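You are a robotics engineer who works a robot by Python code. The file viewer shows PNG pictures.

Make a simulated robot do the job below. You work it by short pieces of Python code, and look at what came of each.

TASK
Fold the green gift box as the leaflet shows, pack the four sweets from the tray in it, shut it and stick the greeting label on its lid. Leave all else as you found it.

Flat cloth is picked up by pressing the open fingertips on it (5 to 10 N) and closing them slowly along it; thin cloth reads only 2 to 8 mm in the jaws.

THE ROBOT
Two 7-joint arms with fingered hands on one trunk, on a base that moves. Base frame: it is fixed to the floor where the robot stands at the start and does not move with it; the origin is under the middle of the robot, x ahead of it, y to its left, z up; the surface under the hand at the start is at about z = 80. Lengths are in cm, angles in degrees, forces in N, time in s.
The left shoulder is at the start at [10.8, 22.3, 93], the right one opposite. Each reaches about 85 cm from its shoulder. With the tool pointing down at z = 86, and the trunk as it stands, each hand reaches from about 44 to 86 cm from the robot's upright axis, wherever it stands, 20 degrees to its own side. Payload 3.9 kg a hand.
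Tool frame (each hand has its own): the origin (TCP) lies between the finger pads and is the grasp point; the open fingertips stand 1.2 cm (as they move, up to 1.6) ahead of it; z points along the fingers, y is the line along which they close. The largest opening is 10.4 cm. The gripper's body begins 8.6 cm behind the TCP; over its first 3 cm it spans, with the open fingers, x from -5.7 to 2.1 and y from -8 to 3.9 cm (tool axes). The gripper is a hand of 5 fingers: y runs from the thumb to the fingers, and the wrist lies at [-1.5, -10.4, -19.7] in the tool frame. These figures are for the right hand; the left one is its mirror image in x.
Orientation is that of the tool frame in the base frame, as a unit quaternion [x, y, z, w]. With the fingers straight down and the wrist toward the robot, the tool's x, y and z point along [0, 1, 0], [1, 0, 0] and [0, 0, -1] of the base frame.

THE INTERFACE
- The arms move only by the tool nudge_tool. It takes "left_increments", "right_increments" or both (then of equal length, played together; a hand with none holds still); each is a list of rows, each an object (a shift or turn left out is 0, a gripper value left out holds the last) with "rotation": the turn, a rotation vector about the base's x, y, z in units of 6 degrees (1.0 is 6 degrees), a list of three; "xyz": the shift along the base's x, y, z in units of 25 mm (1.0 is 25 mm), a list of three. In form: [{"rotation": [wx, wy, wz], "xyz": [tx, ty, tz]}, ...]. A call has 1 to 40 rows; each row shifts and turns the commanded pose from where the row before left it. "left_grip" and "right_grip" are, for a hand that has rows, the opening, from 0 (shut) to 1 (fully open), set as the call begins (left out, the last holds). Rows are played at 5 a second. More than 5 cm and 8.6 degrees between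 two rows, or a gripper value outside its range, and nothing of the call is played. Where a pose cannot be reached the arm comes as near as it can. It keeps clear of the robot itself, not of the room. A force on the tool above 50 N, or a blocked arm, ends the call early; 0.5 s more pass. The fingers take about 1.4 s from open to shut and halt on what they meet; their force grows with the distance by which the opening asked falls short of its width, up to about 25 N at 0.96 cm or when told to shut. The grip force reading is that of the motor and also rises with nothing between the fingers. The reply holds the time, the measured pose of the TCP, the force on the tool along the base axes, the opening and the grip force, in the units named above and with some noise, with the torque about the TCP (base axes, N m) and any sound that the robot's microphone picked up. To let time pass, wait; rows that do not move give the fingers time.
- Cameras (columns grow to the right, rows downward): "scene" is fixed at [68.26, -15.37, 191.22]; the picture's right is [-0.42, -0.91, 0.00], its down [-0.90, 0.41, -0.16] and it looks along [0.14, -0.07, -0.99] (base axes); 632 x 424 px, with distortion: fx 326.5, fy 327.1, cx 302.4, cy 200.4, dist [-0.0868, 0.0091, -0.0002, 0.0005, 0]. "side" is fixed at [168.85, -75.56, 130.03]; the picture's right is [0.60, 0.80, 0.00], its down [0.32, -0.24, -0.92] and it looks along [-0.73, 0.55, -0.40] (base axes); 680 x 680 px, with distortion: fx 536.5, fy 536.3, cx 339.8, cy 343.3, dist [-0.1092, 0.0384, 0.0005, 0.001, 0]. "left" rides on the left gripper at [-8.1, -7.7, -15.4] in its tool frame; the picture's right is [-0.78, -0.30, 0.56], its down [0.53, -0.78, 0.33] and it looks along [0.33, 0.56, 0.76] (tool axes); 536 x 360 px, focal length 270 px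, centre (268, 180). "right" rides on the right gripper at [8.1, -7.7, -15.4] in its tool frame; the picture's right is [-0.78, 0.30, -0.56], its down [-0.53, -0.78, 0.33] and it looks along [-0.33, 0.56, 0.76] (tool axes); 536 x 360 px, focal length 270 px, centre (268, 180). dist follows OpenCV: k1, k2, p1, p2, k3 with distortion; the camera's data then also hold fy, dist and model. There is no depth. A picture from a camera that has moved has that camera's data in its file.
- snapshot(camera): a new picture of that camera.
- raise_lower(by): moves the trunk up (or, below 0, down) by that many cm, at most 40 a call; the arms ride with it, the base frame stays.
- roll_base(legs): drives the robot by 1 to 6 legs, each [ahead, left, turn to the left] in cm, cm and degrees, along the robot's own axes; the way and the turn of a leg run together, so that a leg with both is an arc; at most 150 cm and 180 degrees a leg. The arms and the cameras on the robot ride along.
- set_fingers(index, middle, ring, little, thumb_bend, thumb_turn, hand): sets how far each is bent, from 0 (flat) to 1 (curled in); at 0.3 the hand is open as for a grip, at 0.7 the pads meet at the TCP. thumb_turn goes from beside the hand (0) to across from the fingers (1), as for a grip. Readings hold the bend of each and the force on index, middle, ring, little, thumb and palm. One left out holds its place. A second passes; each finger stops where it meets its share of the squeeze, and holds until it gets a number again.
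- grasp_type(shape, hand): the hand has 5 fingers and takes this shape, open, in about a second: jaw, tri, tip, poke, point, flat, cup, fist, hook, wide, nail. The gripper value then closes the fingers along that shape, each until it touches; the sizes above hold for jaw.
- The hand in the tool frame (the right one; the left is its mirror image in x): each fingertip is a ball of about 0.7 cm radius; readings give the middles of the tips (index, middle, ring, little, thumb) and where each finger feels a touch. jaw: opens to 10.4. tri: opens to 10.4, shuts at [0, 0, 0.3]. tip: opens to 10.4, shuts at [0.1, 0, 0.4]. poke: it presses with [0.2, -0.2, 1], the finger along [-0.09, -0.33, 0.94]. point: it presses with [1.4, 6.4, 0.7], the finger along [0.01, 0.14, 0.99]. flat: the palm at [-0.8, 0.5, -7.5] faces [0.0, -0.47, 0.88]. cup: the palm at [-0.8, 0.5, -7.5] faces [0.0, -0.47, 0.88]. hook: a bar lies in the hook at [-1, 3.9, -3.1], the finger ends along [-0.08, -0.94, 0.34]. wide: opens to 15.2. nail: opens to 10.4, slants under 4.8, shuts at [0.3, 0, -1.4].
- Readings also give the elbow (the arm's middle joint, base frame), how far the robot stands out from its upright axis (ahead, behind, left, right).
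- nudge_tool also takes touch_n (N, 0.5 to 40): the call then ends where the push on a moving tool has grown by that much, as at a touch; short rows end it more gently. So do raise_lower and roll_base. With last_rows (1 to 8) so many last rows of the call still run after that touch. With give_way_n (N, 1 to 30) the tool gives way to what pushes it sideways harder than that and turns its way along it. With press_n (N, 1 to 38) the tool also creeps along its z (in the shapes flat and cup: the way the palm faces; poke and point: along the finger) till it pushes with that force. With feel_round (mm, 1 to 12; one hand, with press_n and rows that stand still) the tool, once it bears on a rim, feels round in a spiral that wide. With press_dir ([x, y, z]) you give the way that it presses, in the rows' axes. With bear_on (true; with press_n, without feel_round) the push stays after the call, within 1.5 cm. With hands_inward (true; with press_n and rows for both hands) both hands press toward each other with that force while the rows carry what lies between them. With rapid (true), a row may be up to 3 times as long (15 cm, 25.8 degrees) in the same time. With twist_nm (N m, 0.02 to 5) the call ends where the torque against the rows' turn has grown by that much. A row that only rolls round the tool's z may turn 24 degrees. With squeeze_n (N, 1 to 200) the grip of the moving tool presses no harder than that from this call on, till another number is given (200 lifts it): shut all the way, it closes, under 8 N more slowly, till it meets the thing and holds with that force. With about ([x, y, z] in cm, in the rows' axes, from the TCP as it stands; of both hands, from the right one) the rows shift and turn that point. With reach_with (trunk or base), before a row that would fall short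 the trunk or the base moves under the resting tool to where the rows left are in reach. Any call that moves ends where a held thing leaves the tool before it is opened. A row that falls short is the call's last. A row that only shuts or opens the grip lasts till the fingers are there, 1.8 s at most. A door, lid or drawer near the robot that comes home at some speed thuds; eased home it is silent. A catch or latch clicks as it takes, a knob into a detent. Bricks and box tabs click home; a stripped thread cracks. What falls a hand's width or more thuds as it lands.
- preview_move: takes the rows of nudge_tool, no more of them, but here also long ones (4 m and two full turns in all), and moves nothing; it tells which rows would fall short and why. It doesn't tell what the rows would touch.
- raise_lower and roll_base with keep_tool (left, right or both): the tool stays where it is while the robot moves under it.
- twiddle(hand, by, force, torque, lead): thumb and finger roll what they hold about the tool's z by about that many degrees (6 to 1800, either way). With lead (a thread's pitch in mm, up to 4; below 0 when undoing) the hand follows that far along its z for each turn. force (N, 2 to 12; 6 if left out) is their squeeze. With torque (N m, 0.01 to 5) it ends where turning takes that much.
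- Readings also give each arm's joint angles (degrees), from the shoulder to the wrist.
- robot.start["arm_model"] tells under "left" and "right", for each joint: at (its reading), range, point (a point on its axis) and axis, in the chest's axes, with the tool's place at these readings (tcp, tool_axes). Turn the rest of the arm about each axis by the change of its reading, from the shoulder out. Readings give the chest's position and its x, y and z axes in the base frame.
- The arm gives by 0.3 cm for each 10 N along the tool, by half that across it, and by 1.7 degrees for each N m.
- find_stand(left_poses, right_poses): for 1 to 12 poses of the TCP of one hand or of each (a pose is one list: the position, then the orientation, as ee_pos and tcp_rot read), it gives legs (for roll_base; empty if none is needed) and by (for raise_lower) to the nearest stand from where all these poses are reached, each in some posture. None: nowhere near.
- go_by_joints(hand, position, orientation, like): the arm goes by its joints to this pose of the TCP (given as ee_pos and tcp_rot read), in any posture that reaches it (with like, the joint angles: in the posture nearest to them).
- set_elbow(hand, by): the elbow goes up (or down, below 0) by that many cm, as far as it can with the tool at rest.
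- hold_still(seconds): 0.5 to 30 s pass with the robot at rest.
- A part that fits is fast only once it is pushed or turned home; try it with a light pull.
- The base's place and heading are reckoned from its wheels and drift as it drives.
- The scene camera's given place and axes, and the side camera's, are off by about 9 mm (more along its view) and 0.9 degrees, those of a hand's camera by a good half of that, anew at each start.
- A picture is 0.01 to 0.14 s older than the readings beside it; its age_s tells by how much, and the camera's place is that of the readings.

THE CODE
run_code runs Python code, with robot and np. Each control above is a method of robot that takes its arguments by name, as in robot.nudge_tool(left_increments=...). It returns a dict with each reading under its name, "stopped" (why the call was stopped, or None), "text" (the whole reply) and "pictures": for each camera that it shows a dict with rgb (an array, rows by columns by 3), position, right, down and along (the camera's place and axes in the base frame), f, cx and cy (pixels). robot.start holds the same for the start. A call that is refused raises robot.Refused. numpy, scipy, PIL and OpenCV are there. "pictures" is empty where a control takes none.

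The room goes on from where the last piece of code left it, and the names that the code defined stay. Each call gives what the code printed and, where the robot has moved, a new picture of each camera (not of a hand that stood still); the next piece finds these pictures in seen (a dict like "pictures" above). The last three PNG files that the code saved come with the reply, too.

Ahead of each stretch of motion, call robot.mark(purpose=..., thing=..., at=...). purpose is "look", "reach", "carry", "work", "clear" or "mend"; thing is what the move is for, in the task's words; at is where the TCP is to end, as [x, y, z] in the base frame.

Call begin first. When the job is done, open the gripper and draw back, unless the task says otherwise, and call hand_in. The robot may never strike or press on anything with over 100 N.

Request:
begin()

```text
The code runs in /workdir/runs/start0.
t: 0.0
left_ee_pos: [61.92, 6.33, 103.87]
left_tcp_rot: [0.707, 0.707, 0.0, -0.001]
left_force: [-0.3, 0.7, -0.2]
left_moment: [-0.01, 0.01, -0.01]
left_gripper_width: 10.35
left_finger_force: 0.0
left_shape: jaw
left_bend: [0.3, 0.3, 0.3, 0.3, 0.3, 0.97]
left_finger forces: [0.0, 0.0, 0.0, 0.1, 0.0, 0.0]
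left_fingertips: [[-0.64, 5.81, 0.29], [1.05, 5.93, 0.39], [2.78, 5.97, 0.07], [4.32, 5.66, -1.92], [-0.03, -5.95, 0.18]]
left_joint angles: [122.9, 10.9, -47.9, 75.0, 53.7, -115.4, 46.5]
left_elbow: [42.1, 26.74, 101.2]
right_ee_pos: [38.33, -32.04, 99.05]
right_tcp_rot: [0.707, 0.707, -0.001, -0.001]
right_force: [0.5, 0.6, -0.2]
right_moment: [0.01, -0.01, -0.01]
right_gripper_width: 10.35
right_finger_force: 0.0
right_shape: jaw
right_bend: [0.3, 0.3, 0.3, 0.3, 0.3, 0.97]
right_finger forces: [0.0, 0.0, 0.0, 0.0, 0.1, 0.1]
right_fingertips: [[0.6, 5.85, 0.32], [-1.16, 5.89, 0.41], [-2.82, 5.86, 0.01], [-4.19, 5.75, -1.89], [-0.05, -5.88, 0.17]]
right_joint angles: [123.9, 73.6, -41.6, 125.5, -79.9, 114.7, -128.7]
right_elbow: [20.64, -53.51, 96.98]
trunk travel left (down, up): [-7.5, 31.6]
robot x, y, heading: [0.06, 0.13, -0.0]
stands out: [69.6, 45.2, 34.7, 61.0]
chest position: [7.27, -0.06, 94.85]
chest axes: [[0.9375, 0.0005, -0.3481], [0.0, 1.0, 0.0015], [0.3481, -0.0014, 0.9375]]
at 0 s; pictures: scene, right, left, side
```

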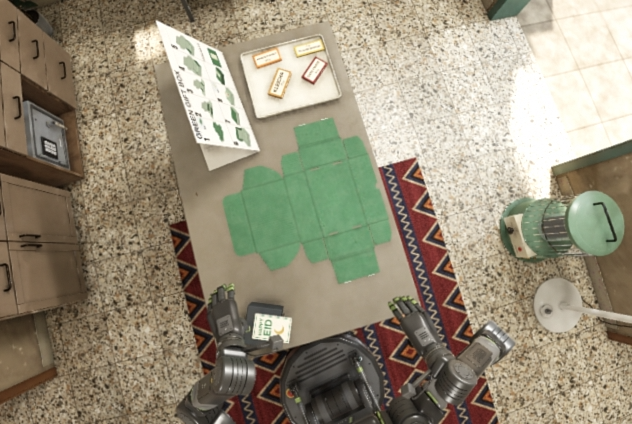

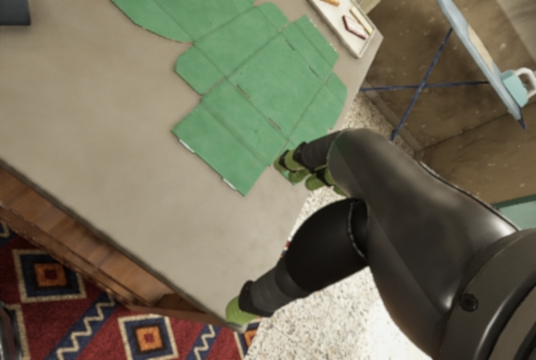

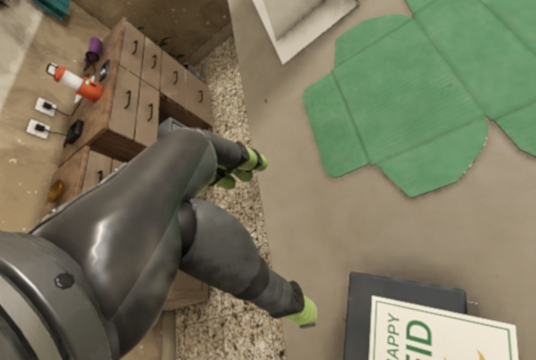

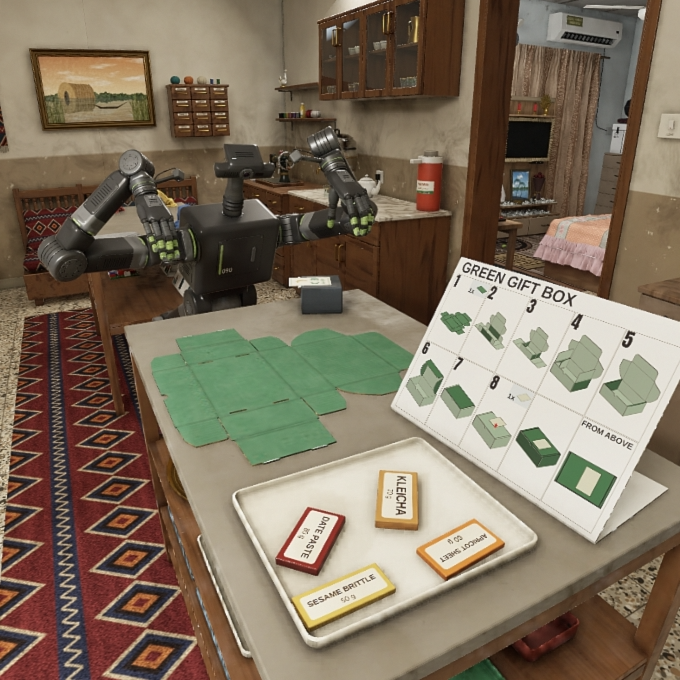

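```python
from PIL import Image
import cv2, os
print(robot.start.keys())
P=robot.start['pictures']
for k,v in P.items():
    print(k,{a:(b if a!='rgb' else b.shape) for a,b in v.items()})
def crop(pic,x0,y0,x1,y1,s,name):
    im=Image.fromarray(pic['rgb'] if isinstance(pic,dict) else pic).crop((x0,y0,x1,y1)).resize((int((x1-x0)*s),int((y1-y0)*s)),Image.LANCZOS); im.save(name)
crop(P['side'],380,245,680,550,4,'a.png')
crop(P['scene'],200,100,410,300,5,'b.png')
crop(P['side'],130,260,430,480,4,'c.png')
print(robot.start['arm_model'])
```

```text
dict_keys(['stopped', 'text', 't', 'left_ee_pos', 'left_tcp_rot', 'left_force', 'left_moment', 'left_gripper_width', 'left_finger_force', 'left_shape', 'left_bend', 'left_finger forces', 'left_fingertips', 'left_joint angles', 'left_elbow', 'right_ee_pos', 'right_tcp_rot', 'right_force', 'right_moment', 'right_gripper_width', 'right_finger_force', 'right_shape', 'right_bend', 'right_finger forces', 'right_fingertips', 'right_joint angles', 'right_elbow', 'trunk travel left (down, up)', 'robot x, y, heading', 'stands out', 'chest position', 'chest axes', 'pictures', 'arm_model'])
scene {'position': array([ 68.26, -15.37, 191.22]), 'right': array([-0.4174, -0.9087,  0.    ]), 'down': array([-0.8976,  0.4123, -0.1562]), 'along': array([ 0.1419, -0.0652, -0.9877]), 'f': 326.5, 'cx': 302.4, 'cy': 200.4, 'fy': 327.1, 'dist': array([-0.0868,  0.0091, -0.0002,  0.0005,  0.    ]), 'model': 'radial', 'age_s': 0.084, 'rgb': (424, 632, 3)}
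right {'position': array([ 30.89, -23.88, 114.47]), 'right': array([ 0.2971, -0.7775,  0.5543]), 'down': array([-0.7779, -0.5337, -0.3317]), 'along': array([ 0.5537, -0.3326, -0.7634]), 'f': 269.5, 'cx': 268.0, 'cy': 180.0, 'age_s': 0.032, 'rgb': (360, 536, 3)}
left {'position': array([ 54.29,  -1.81, 119.28]), 'right': array([-0.2966, -0.775 , -0.558 ]), 'down': array([-0.7771,  0.5356, -0.3307]), 'along': array([ 0.5552,  0.3355, -0.7611]), 'f': 269.5, 'cx': 268.0, 'cy': 180.0, 'age_s': 0.039, 'rgb': (360, 536, 3)}
side {'position': array([168.85, -75.56, 130.03]), 'right': array([0.6001, 0.7999, 0.    ]), 'down': array([ 0.3174, -0.2381, -0.9179]), 'along': array([-0.7343,  0.5508, -0.3968]), 'f': 536.5, 'cx': 339.8, 'cy': 343.3, 'fy': 536.3, 'dist': array([-0.1092,  0.0384,  0.0005,  0.001 ,  0.    ]), 'model': 'radial', 'age_s': 0.078, 'rgb': (680, 680, 3)}
{'left': {'at': [122.88, 10.9, -47.89, 75.0, 53.69, -115.37, 46.47], 'range': [[-66.0, 170.0], [-23.0, 147.0], [-147.0, 147.0], [2.0, 144.0], [-164.0, 164.0], [-115.0, 115.0], [-172.0, 172.0]], 'point': [[3.91, 15.49, -0.55], [3.92, 22.44, -0.56], [12.01, 24.31, 4.7], [30.39, 27.2, 18.25], [31.84, 21.61, 26.27], [31.29, 8.17, 41.83], [35.93, 8.17, 38.87]], 'axis': [[-0.0005, -1.0, 0.0014], [-0.5454, 0.0015, 0.8382], [-0.8231, -0.1895, -0.5353], [0.5106, -0.6594, -0.5517], [0.0269, 0.6536, -0.7564], [-0.3901, -0.6898, -0.61], [-0.8431, 0.0013, 0.5377]], 'slides': [False, False, False, False, False, False, False], 'tcp': [47.97, 6.64, 27.0], 'tool_axes': [[0.0003, 1.0, -0.0019], [0.9368, 0.0004, 0.3497], [0.3497, -0.0019, -0.9368]]}, 'right': {'at': [123.87, 73.64, -41.58, 125.5, -79.86, 114.71, -128.71], 'range': [[-66.0, 170.0], [-23.0, 147.0], [-147.0, 147.0], [2.0, 144.0], [-164.0, 164.0], [-115.0, 115.0], [-172.0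, 172.0]], 'point': [[3.9, -15.22, -0.51], [3.89, -22.17, -0.5], [6.18, -31.6, 1.06], [11.74, -53.22, 6.66], [11.8, -47.69, 14.85], [10.85, -33.08, 29.29], [15.48, -33.09, 26.33]], 'axis': [[-0.0005, -1.0, 0.0014], [0.5597, -0.0015, -0.8287], [0.2329, -0.9594, 0.159], [-0.9664, -0.21, 0.1485], [-0.0465, 0.7104, 0.7023], [-0.4192, 0.6243, -0.6592], [0.8431, -0.0017, -0.5378]], 'slides': [False, False, False, False, False, False, False], 'tcp': [27.53, -31.62, 14.46], 'tool_axes': [[0.0007, 1.0, -0.0021], [0.9369, 0.0001, 0.3497], [0.3497, -0.0022, -0.9369]]}}
at 0 s; pictures: a.png, b.png, c.png
```

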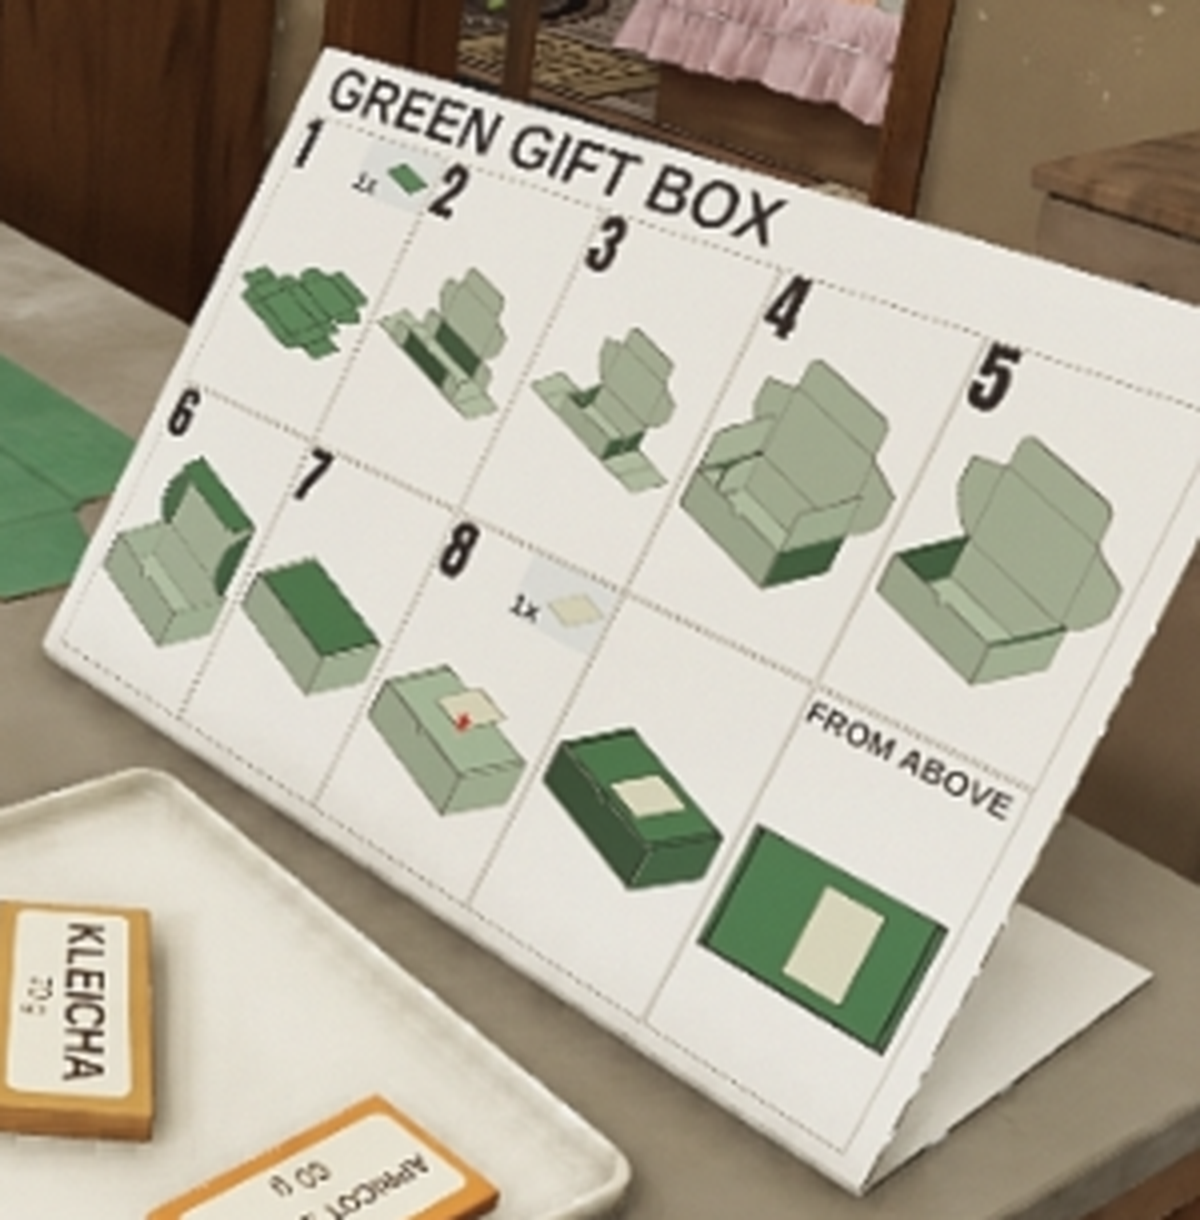

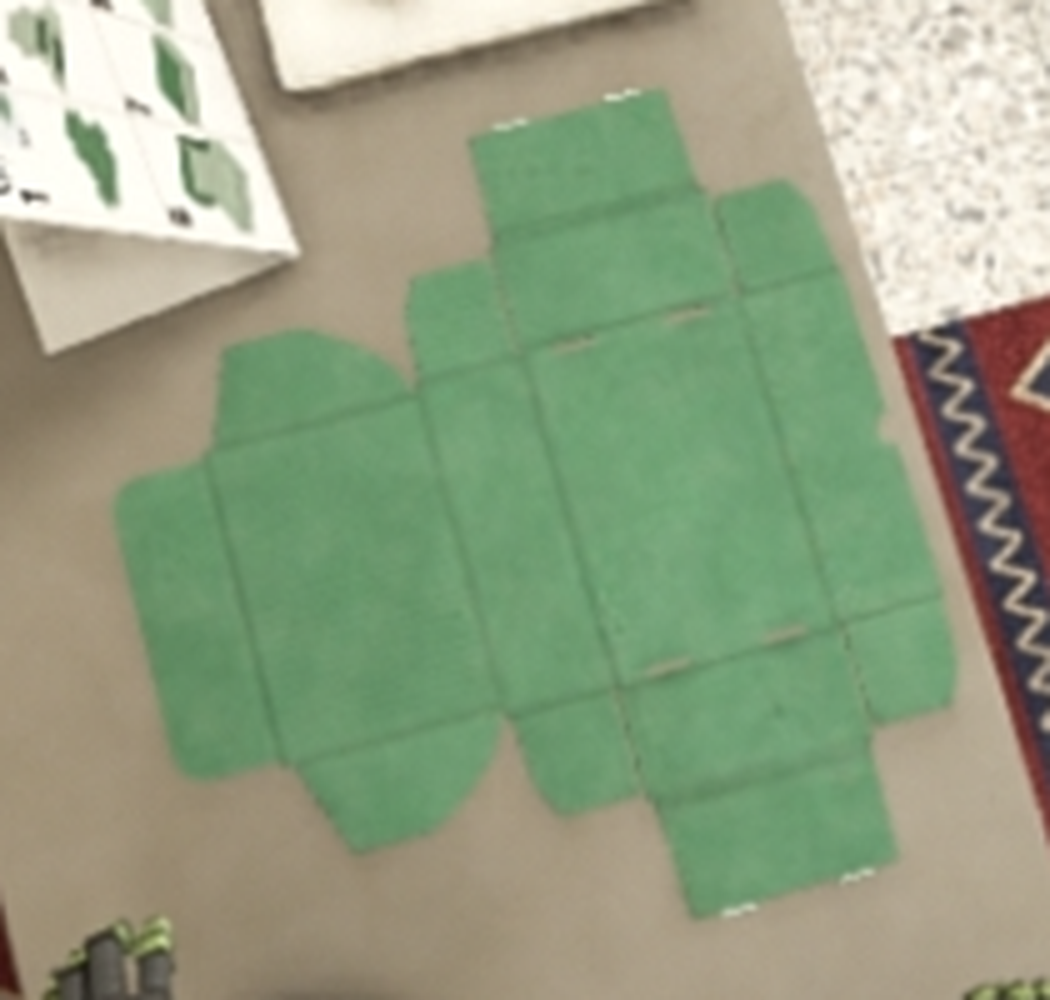

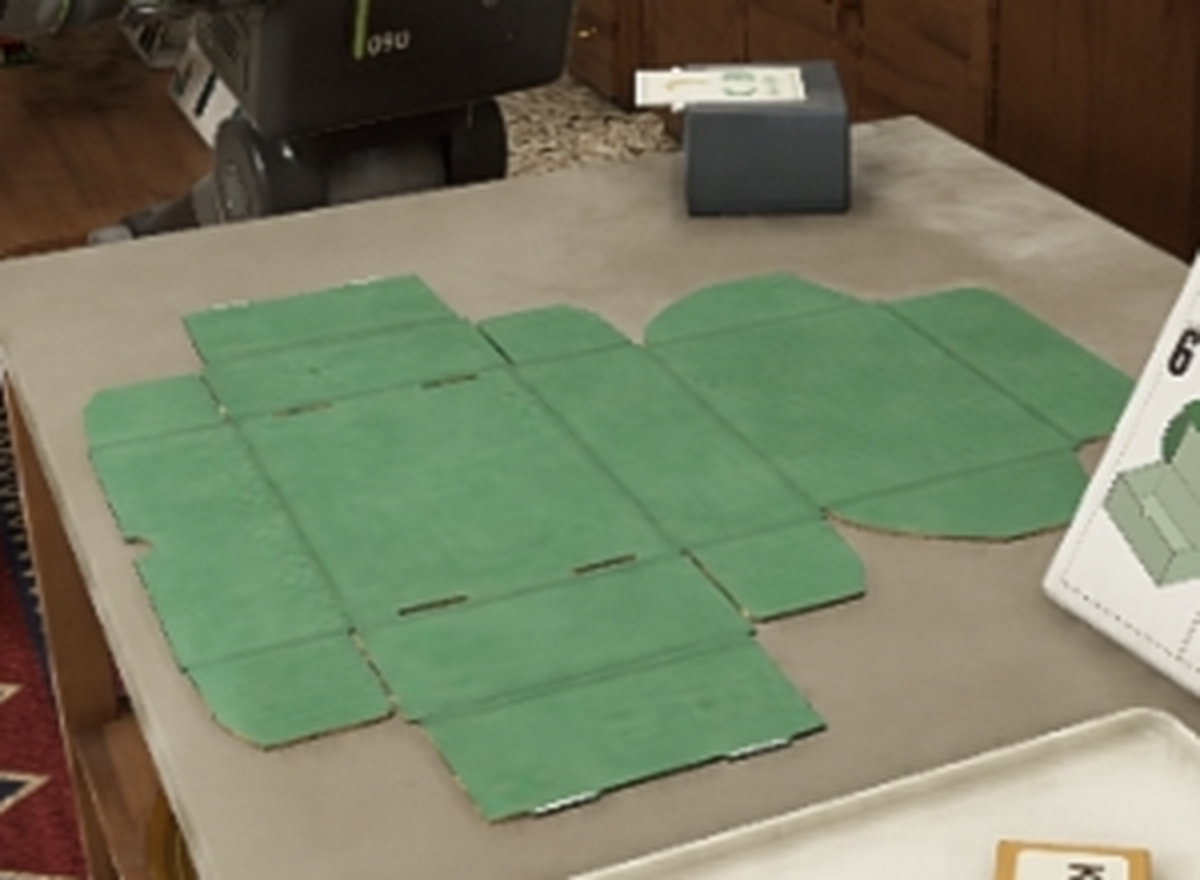

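```python
def avg(cam,n=6):
    ims=[]
    for i in range(n):
        r=robot.snapshot(camera=cam); p=r['pictures'][cam]; ims.append(p['rgb'].astype(float))
    p=dict(p); p['rgb']=np.clip(np.mean(ims,0),0,255).astype(np.uint8); return p
S0={c:avg(c,8) for c in ['scene','side','left','right']}
def proj(p,X):
    X=np.asarray(X,float); d=X-p['position']
    x=d@p['right']; y=d@p['down']; z=d@p['along']
    x=x/z;y=y/z
    if 'dist' in p:
        k1,k2,p1,p2,k3=p['dist']; r2=x*x+y*y
        f=1+k1*r2+k2*r2**2+k3*r2**3
        x,y=x*f+2*p1*x*y+p2*(r2+2*x*x), y*f+p1*(r2+2*y*y)+2*p2*x*y
    return np.stack([p['f']*x+p['cx'],p.get('fy',p['f'])*y+p['cy']],-1)
def ray(p,u,v):
    x=(u-p['cx'])/p['f']; y=(v-p['cy'])/p.get('fy',p['f'])
    if 'dist' in p:
        K=np.array([[p['f'],0,p['cx']],[0,p['fy'],p['cy']],[0,0,1]])
        x,y=cv2.undistortPointsIter(np.array([[[u,v]]],float),K,np.array(p['dist']),None,None,(3,50,1e-9))[0,0]
    d=p['along']+x*p['right']+y*p['down']; return d/np.linalg.norm(d)
def onz(p,u,v,z):
    d=ray(p,u,v); return p['position']+d*(z-p['position'][2])/d[2]
def tri(obs):
    A=np.zeros((3,3));b=np.zeros(3)
    for p,u,v in obs:
        d=ray(p,u,v);M=np.eye(3)-np.outer(d,d);A+=M;b+=M@p['position']
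    X=np.linalg.solve(A,b)
    return X,[np.round(proj(p,X)-[u,v],1) for p,u,v in obs]
def ortho(p,x0,x1,y0,y1,z,s,grid=5):
    # image: up = +x, left=+y
    xs=x1-(np.arange(int((x1-x0)*s))+.5)/s; ys=y1-(np.arange(int((y1-y0)*s))+.5)/s
    X,Y=np.meshgrid(xs,ys,indexing='ij')
    uv=proj(p,np.stack([X,Y,np.full_like(X,z)],-1)).astype(np.float32)
    im=cv2.remap(p['rgb'],uv[...,0],uv[...,1],cv2.INTER_CUBIC)
    if grid:
        for x in np.arange(np.ceil(x0/grid)*grid,x1,grid):
            r=int((x1-x)*s); cv2.line(im,(0,r),(12,r),(255,0,0),1); cv2.putText(im,'%g'%x,(14,r+4),0,.4,(255,0,0),1)
            for y in np.arange(np.ceil(y0/grid)*grid,y1,grid):
                cv2.circle(im,(int((y1-y)*s),r),1,(255,0,0),-1)
        for y in np.arange(np.ceil(y0/grid)*grid,y1,grid):
            c=int((y1-y)*s); cv2.putText(im,'%g'%y,(c-10,12),0,.4,(255,0,0),1)
    return im
Image.fromarray(ortho(S0['scene'],35,150,-65,25,80,10)).save('a.png')
Image.fromarray(ortho(S0['side'],35,150,-65,25,80,10)).save('b.png')
# leaflet rectified
src=np.float32([[461.5,257],[391,408],[595.5,543],[735,335]])
crop(S0['side'],420,270,680,470,6,'c.png')
```

```text
at 0 s; pictures: a.png, b.png, c.png
```

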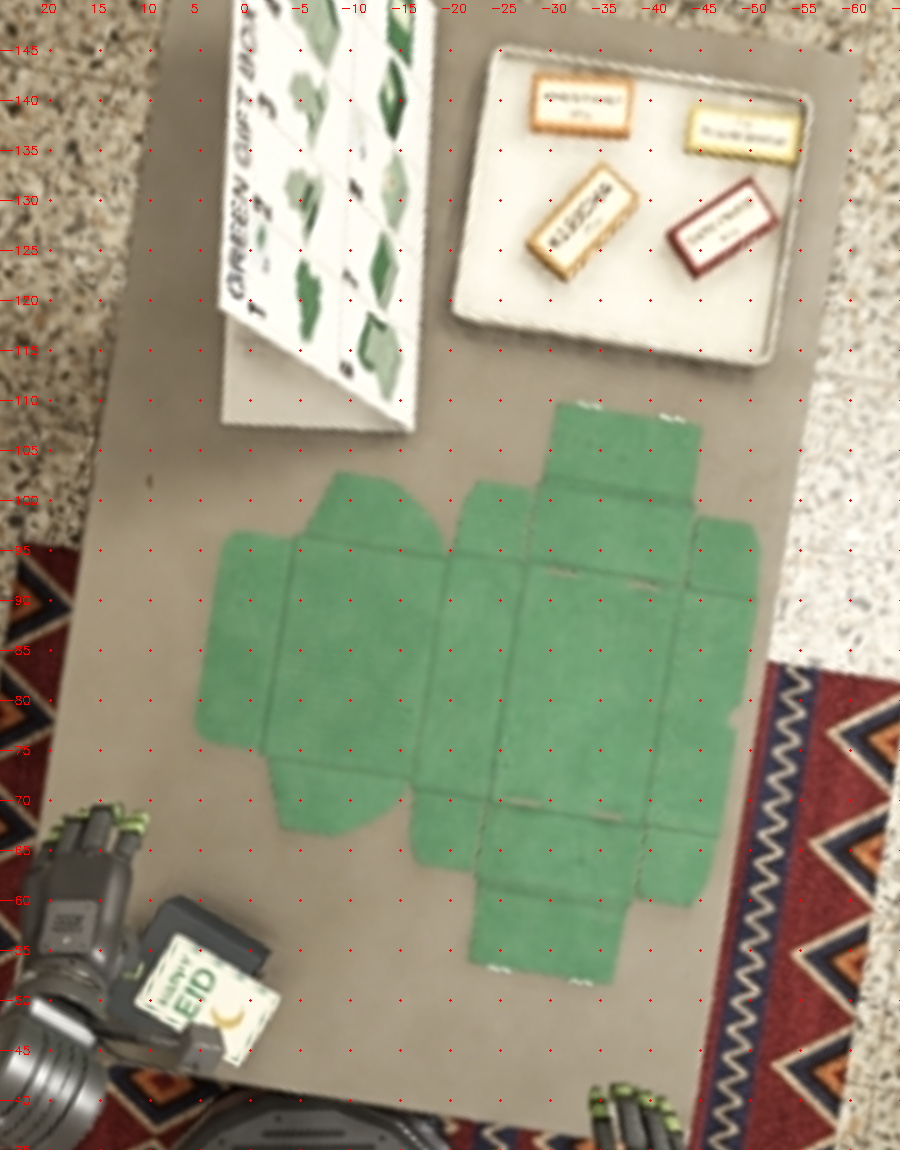

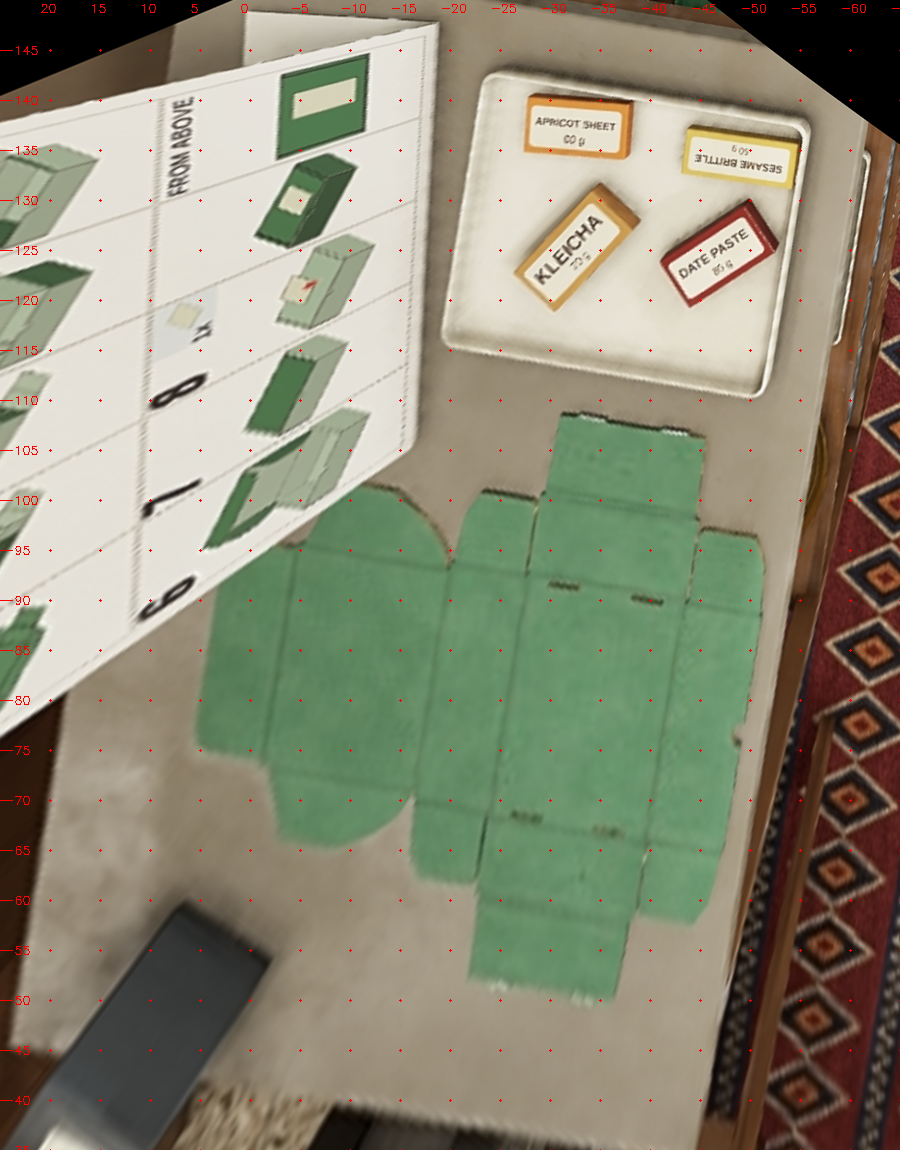

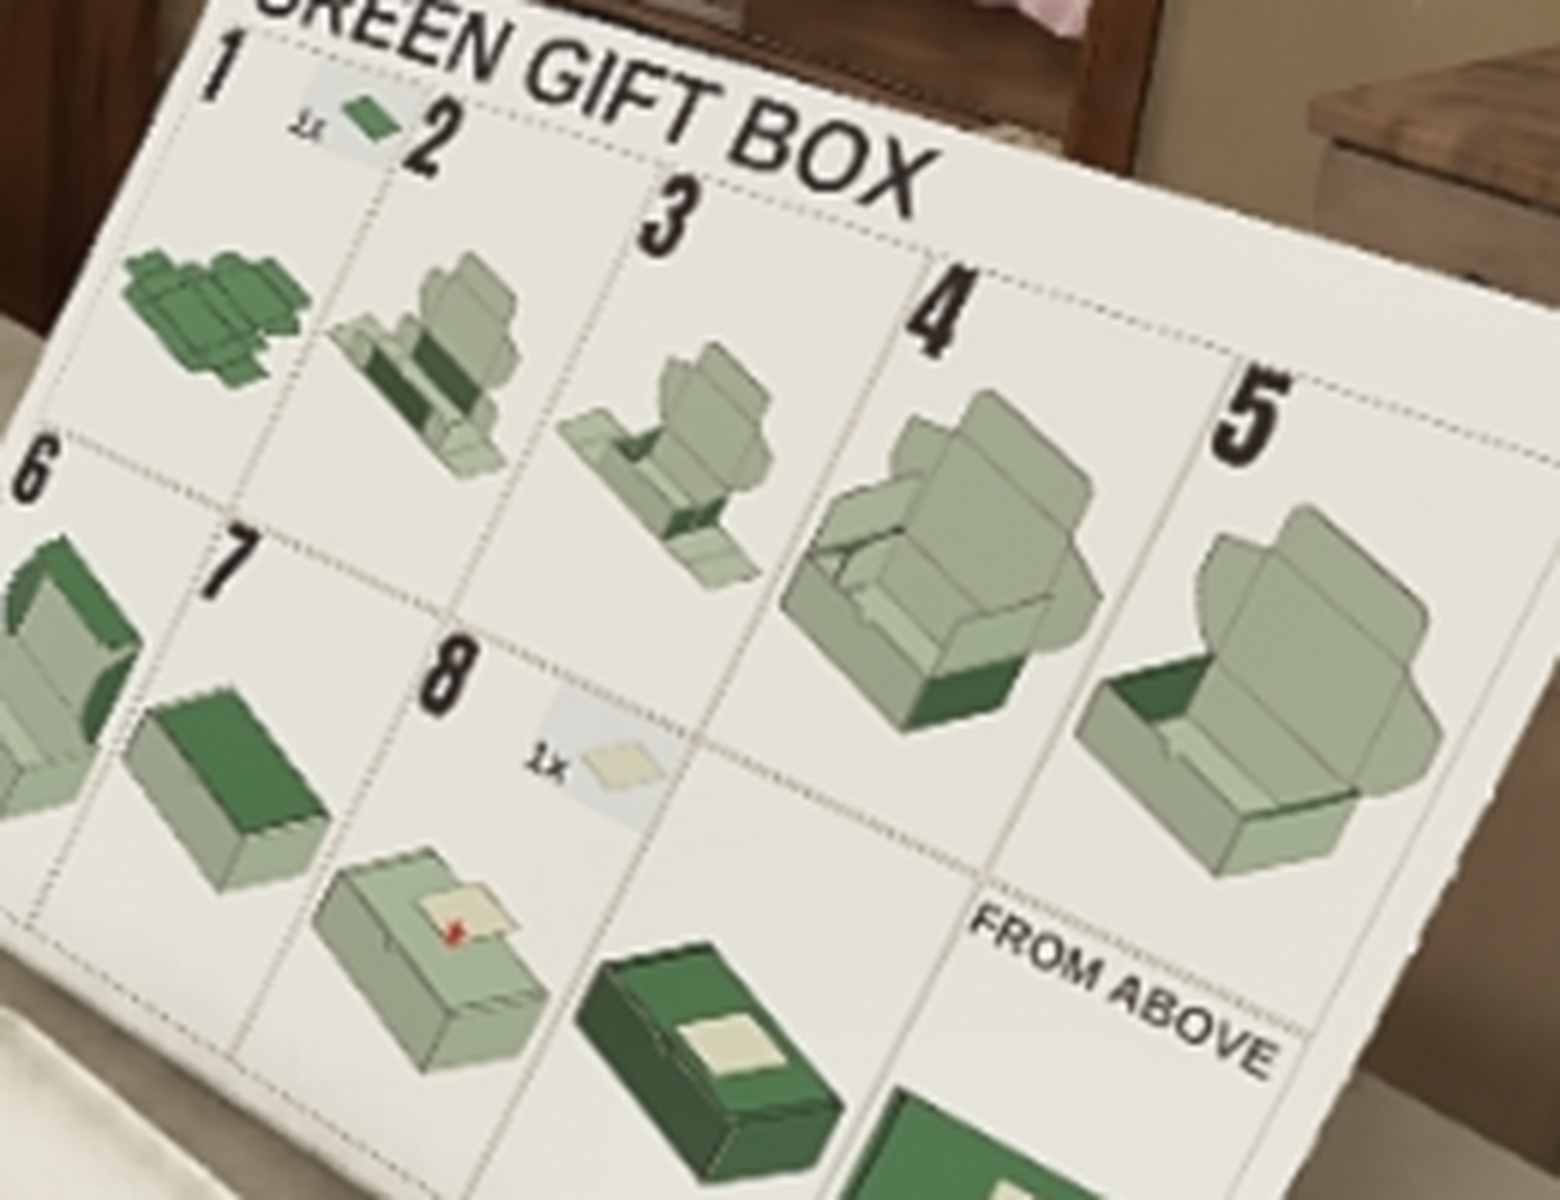

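```python
p=S0['side']
A=onz(p,391,408,80.2); B=onz(p,595.5,543,80.2); print(A,B)
C,e=tri([(S0['side'],461.5,257),(S0['scene'],207.3,169.5)]);print(C,e)
C,e=tri([(S0['side'],461.5,257),(S0['scene'],197,143)]);print(C,e)
u=(B-A)/np.linalg.norm(B-A)
d=ray(p,461.5,257); t=((A-p['position'])@u)/(d@u); C=p['position']+t*d; print(C)
v=(C-A);H=np.linalg.norm(v);v/=H;W=np.linalg.norm(B-A)
s=36
a,b=np.meshgrid(np.arange(int(W*s))/s,H-np.arange(int(H*s))/s)
uv=proj(p,A+a[...,None]*u+b[...,None]*v).astype(np.float32)
Image.fromarray(cv2.remap(p['rgb'],uv[...,0],uv[...,1],cv2.INTER_LANCZOS4)).save('a.png')
crop(S0['side'],270,255,360,325,10,'b.png')
crop(S0['scene'],225,285,315,365,10,'c.png')
```

```text
[106.18768854 -16.82659457  80.2       ] [147.91732563 -18.90419409  80.2       ]
[101.55617509   0.97715596 104.0761618 ] [array([-12.7,   3.9]), array([-8.5, -3.5])]
[106.8234543   -1.47158922 106.35343456] [array([ 0.8, -0.3]), array([0.6, 0.2])]
[106.93392604  -1.83803706 106.36977118]
at 0 s; pictures: a.png, b.png, c.png
```

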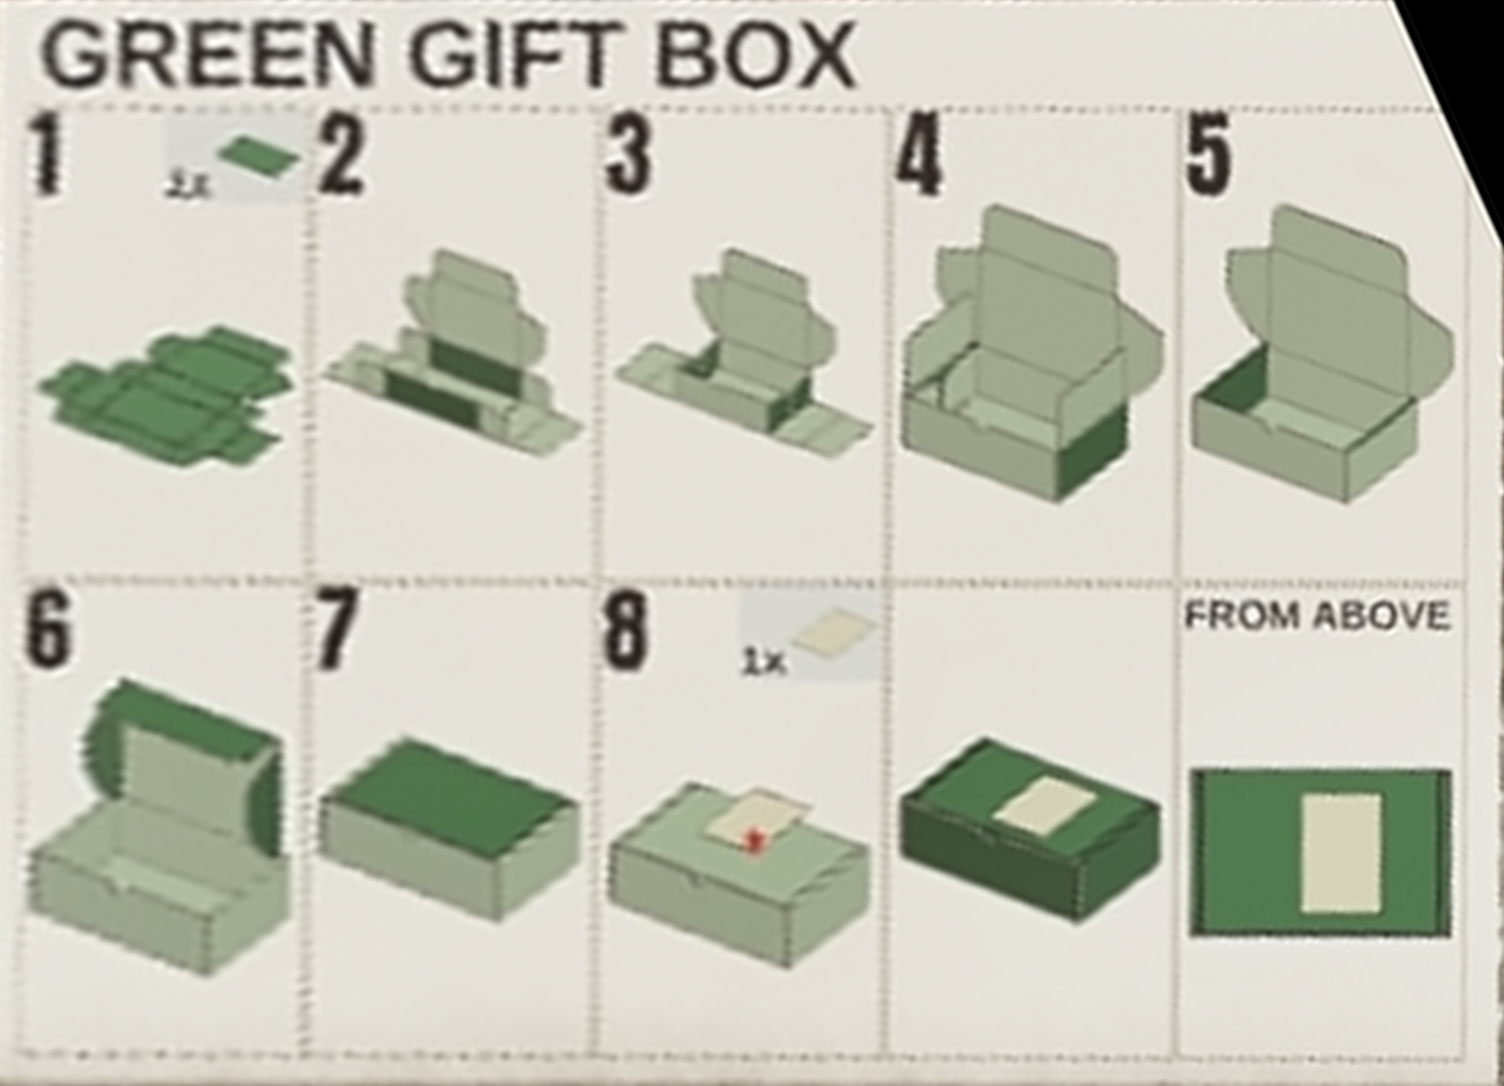

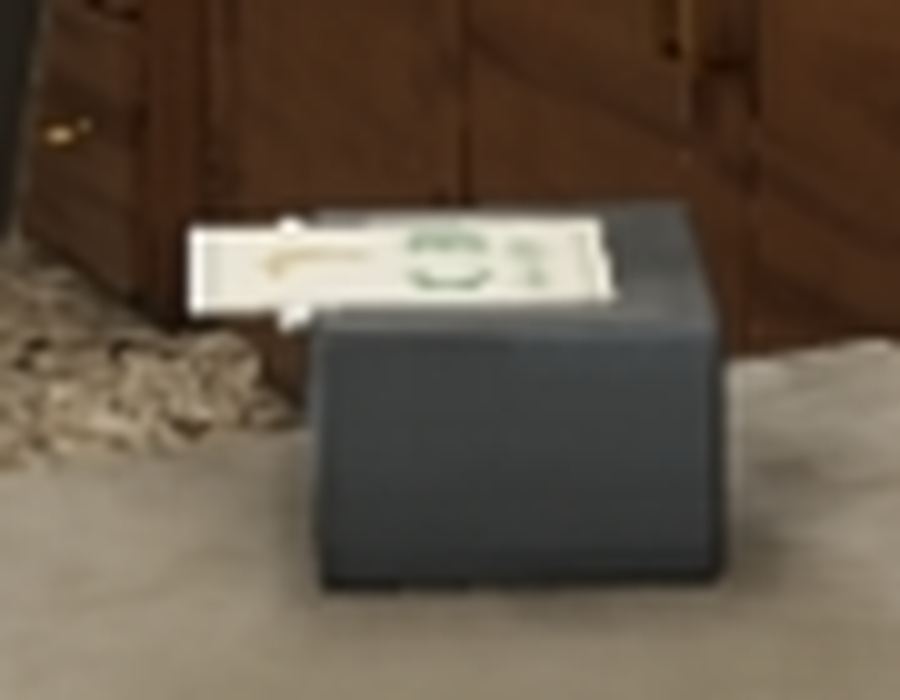

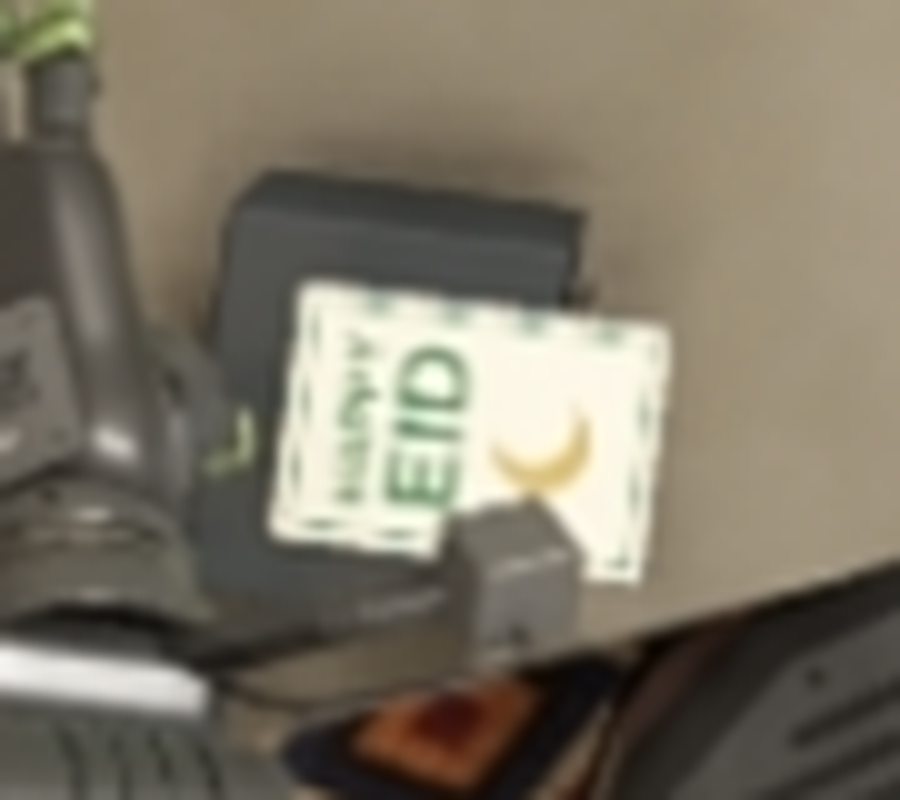

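```python
Image.fromarray(ortho(S0['scene'],-70,200,-190,60,0,4,grid=20)).save('a.png')
Image.fromarray(ortho(S0['scene'],-40,80,-80,60,25,8,grid=10)).save('b.png')
crop(S0['side'],0,100,400,480,3,'c.png')
for nm,uv in dict(c1=(416,312),c2=(329,22)).items(): print(nm,onz(S0['scene'],*uv,80))
```

```text
c1 [ 34.2030131  -41.43993643  80.        ]
c2 [143.61477142 -61.34264164  80.        ]
at 0 s; pictures: a.png, b.png, c.png
```

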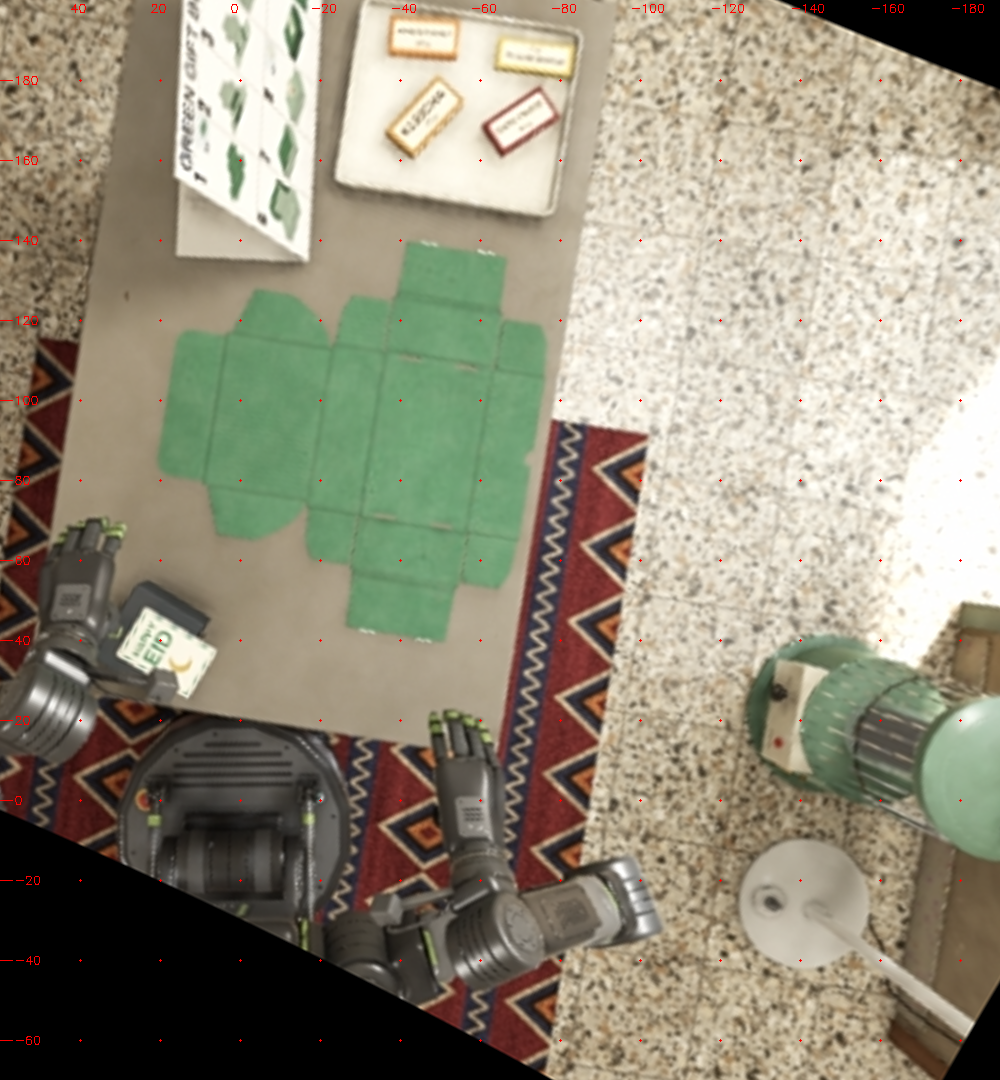

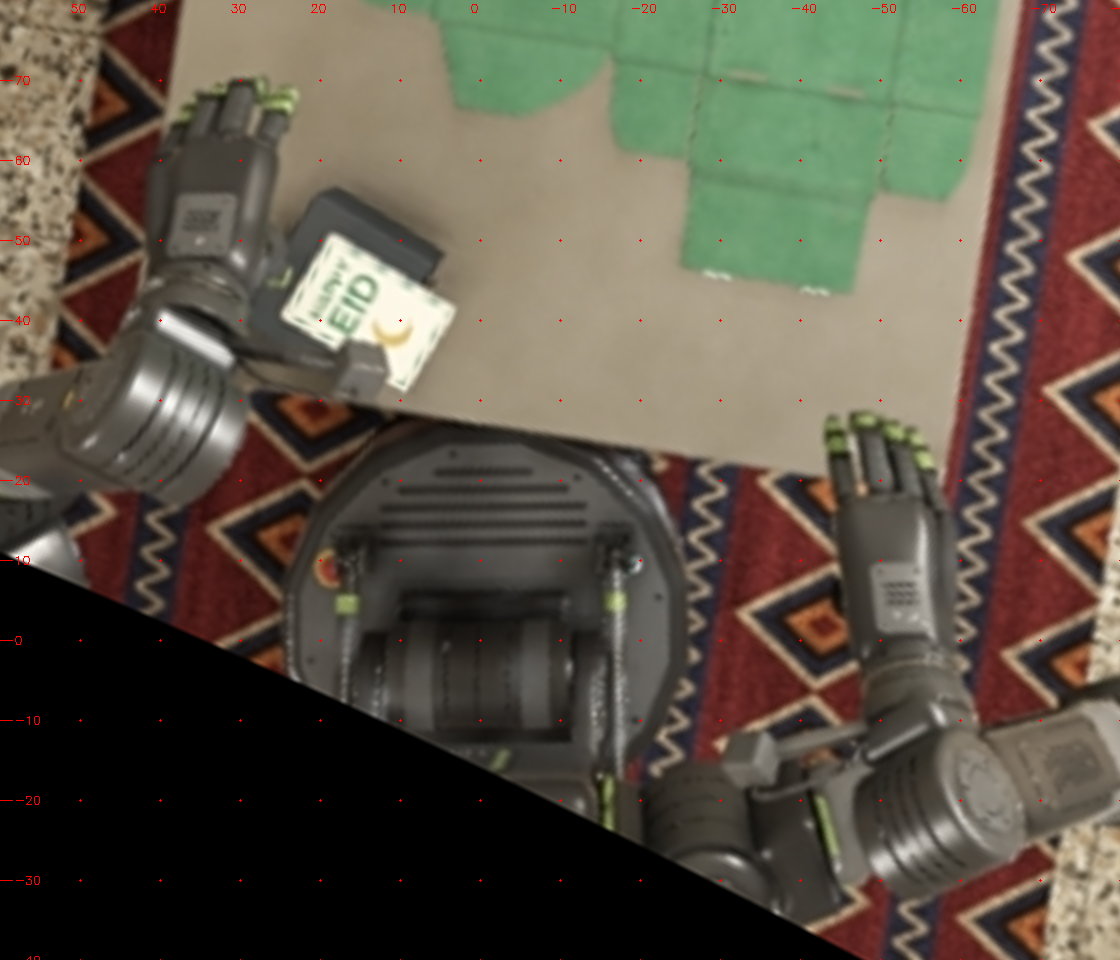

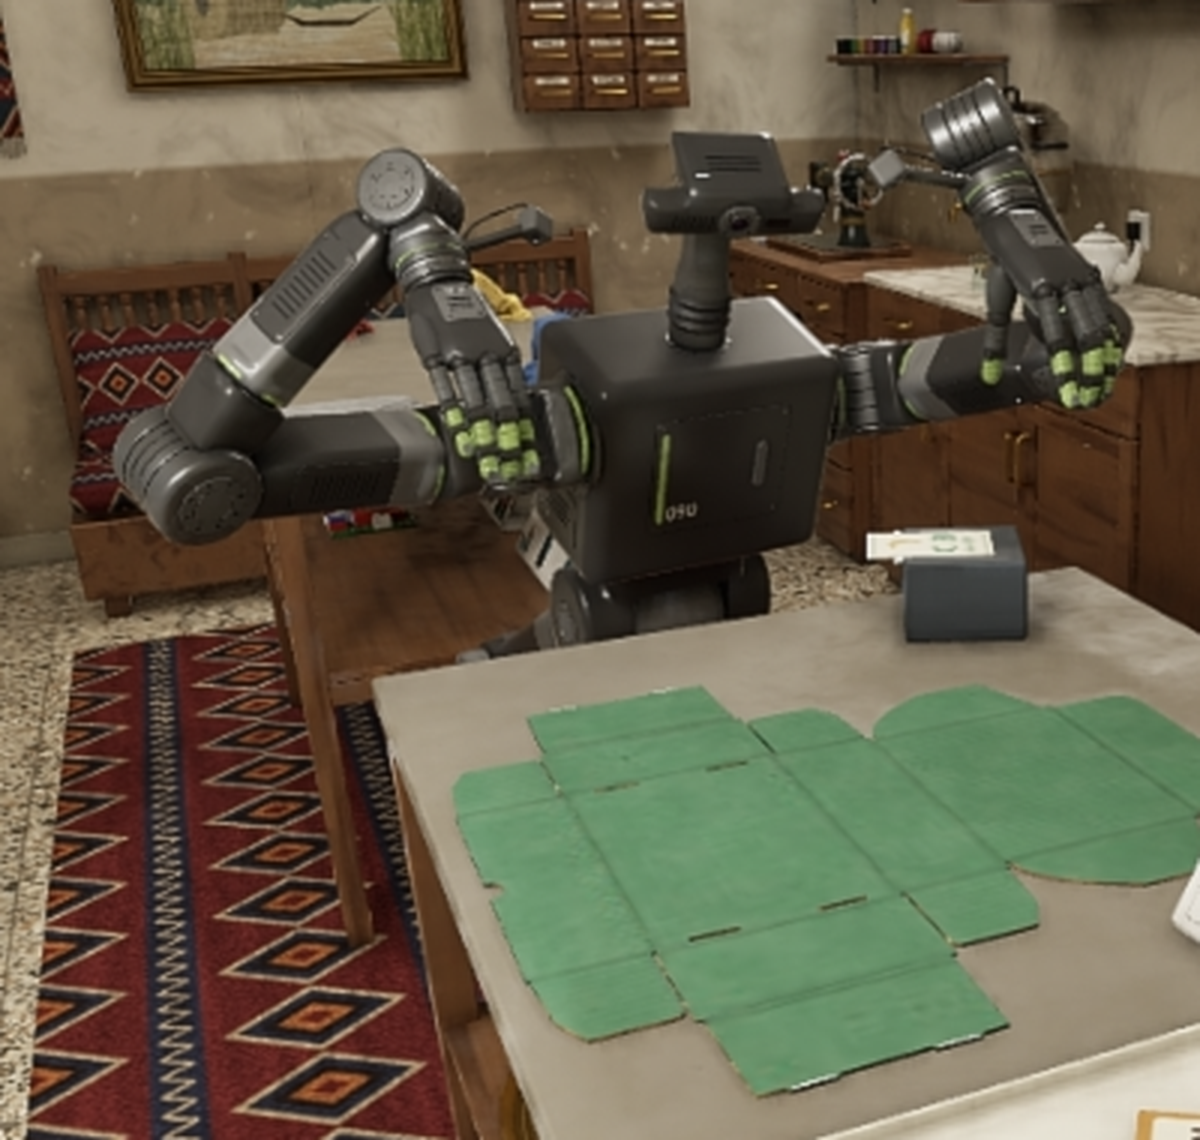

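```python
from scipy.spatial.transform import Rotation as Rot, Slerp
R0=robot.start
def pose(r,h): return np.array(r[h+'_ee_pos'],float),Rot.from_quat(r[h+'_tcp_rot']).as_matrix()
def toolview(pic,pos,R,xp,y0=-14,y1=14,z0=-22,z1=5,s=36):
    ys=y0+(np.arange(int((y1-y0)*s))+.5)/s; zs=z0+(np.arange(int((z1-z0)*s))+.5)/s
    Y,Z=np.meshgrid(ys,zs)
    X=pos+np.stack([np.full_like(Y,xp),Y,Z],-1)@R.T
    uv=proj(pic,X).astype(np.float32)
    im=cv2.remap(pic['rgb'],uv[...,0],uv[...,1],cv2.INTER_CUBIC)
    for y in range(int(y0),int(y1),2):
        cv2.putText(im,str(y),(int((y-y0)*s)-6,12),0,.45,(255,0,0),1)
        for z in range(int(z0),int(z1),2):
            cv2.circle(im,(int((y-y0)*s),int((z-z0)*s)),2,(255,0,0),-1)
    for z in range(int(z0),int(z1),2): cv2.putText(im,str(z),(2,int((z-z0)*s)+4),0,.45,(255,0,0),1)
    return im
pos,R=pose(R0,'left')
im=toolview(S0['left'],pos,R,-0.6,y0=-12,y1=12,z0=-16,z1=4,s=45)
Image.fromarray((255*(im/255.)**0.7).astype(np.uint8)).save('a.png')
crop(S0['left'],190,120,290,200,10,'b.png')
crop(S0['left'],250,270,340,345,10,'c.png')
for t in R0['left_fingertips']: print(proj(S0['left'],pos+R@t))
```

```text
[255.3039777  164.86681804]
[240.33663001 175.3908795 ]
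[222.81170398 184.69938717]
[193.0754086  189.92805083]
[301.19750409 322.30676845]
at 0 s; pictures: a.png, b.png, c.png
```

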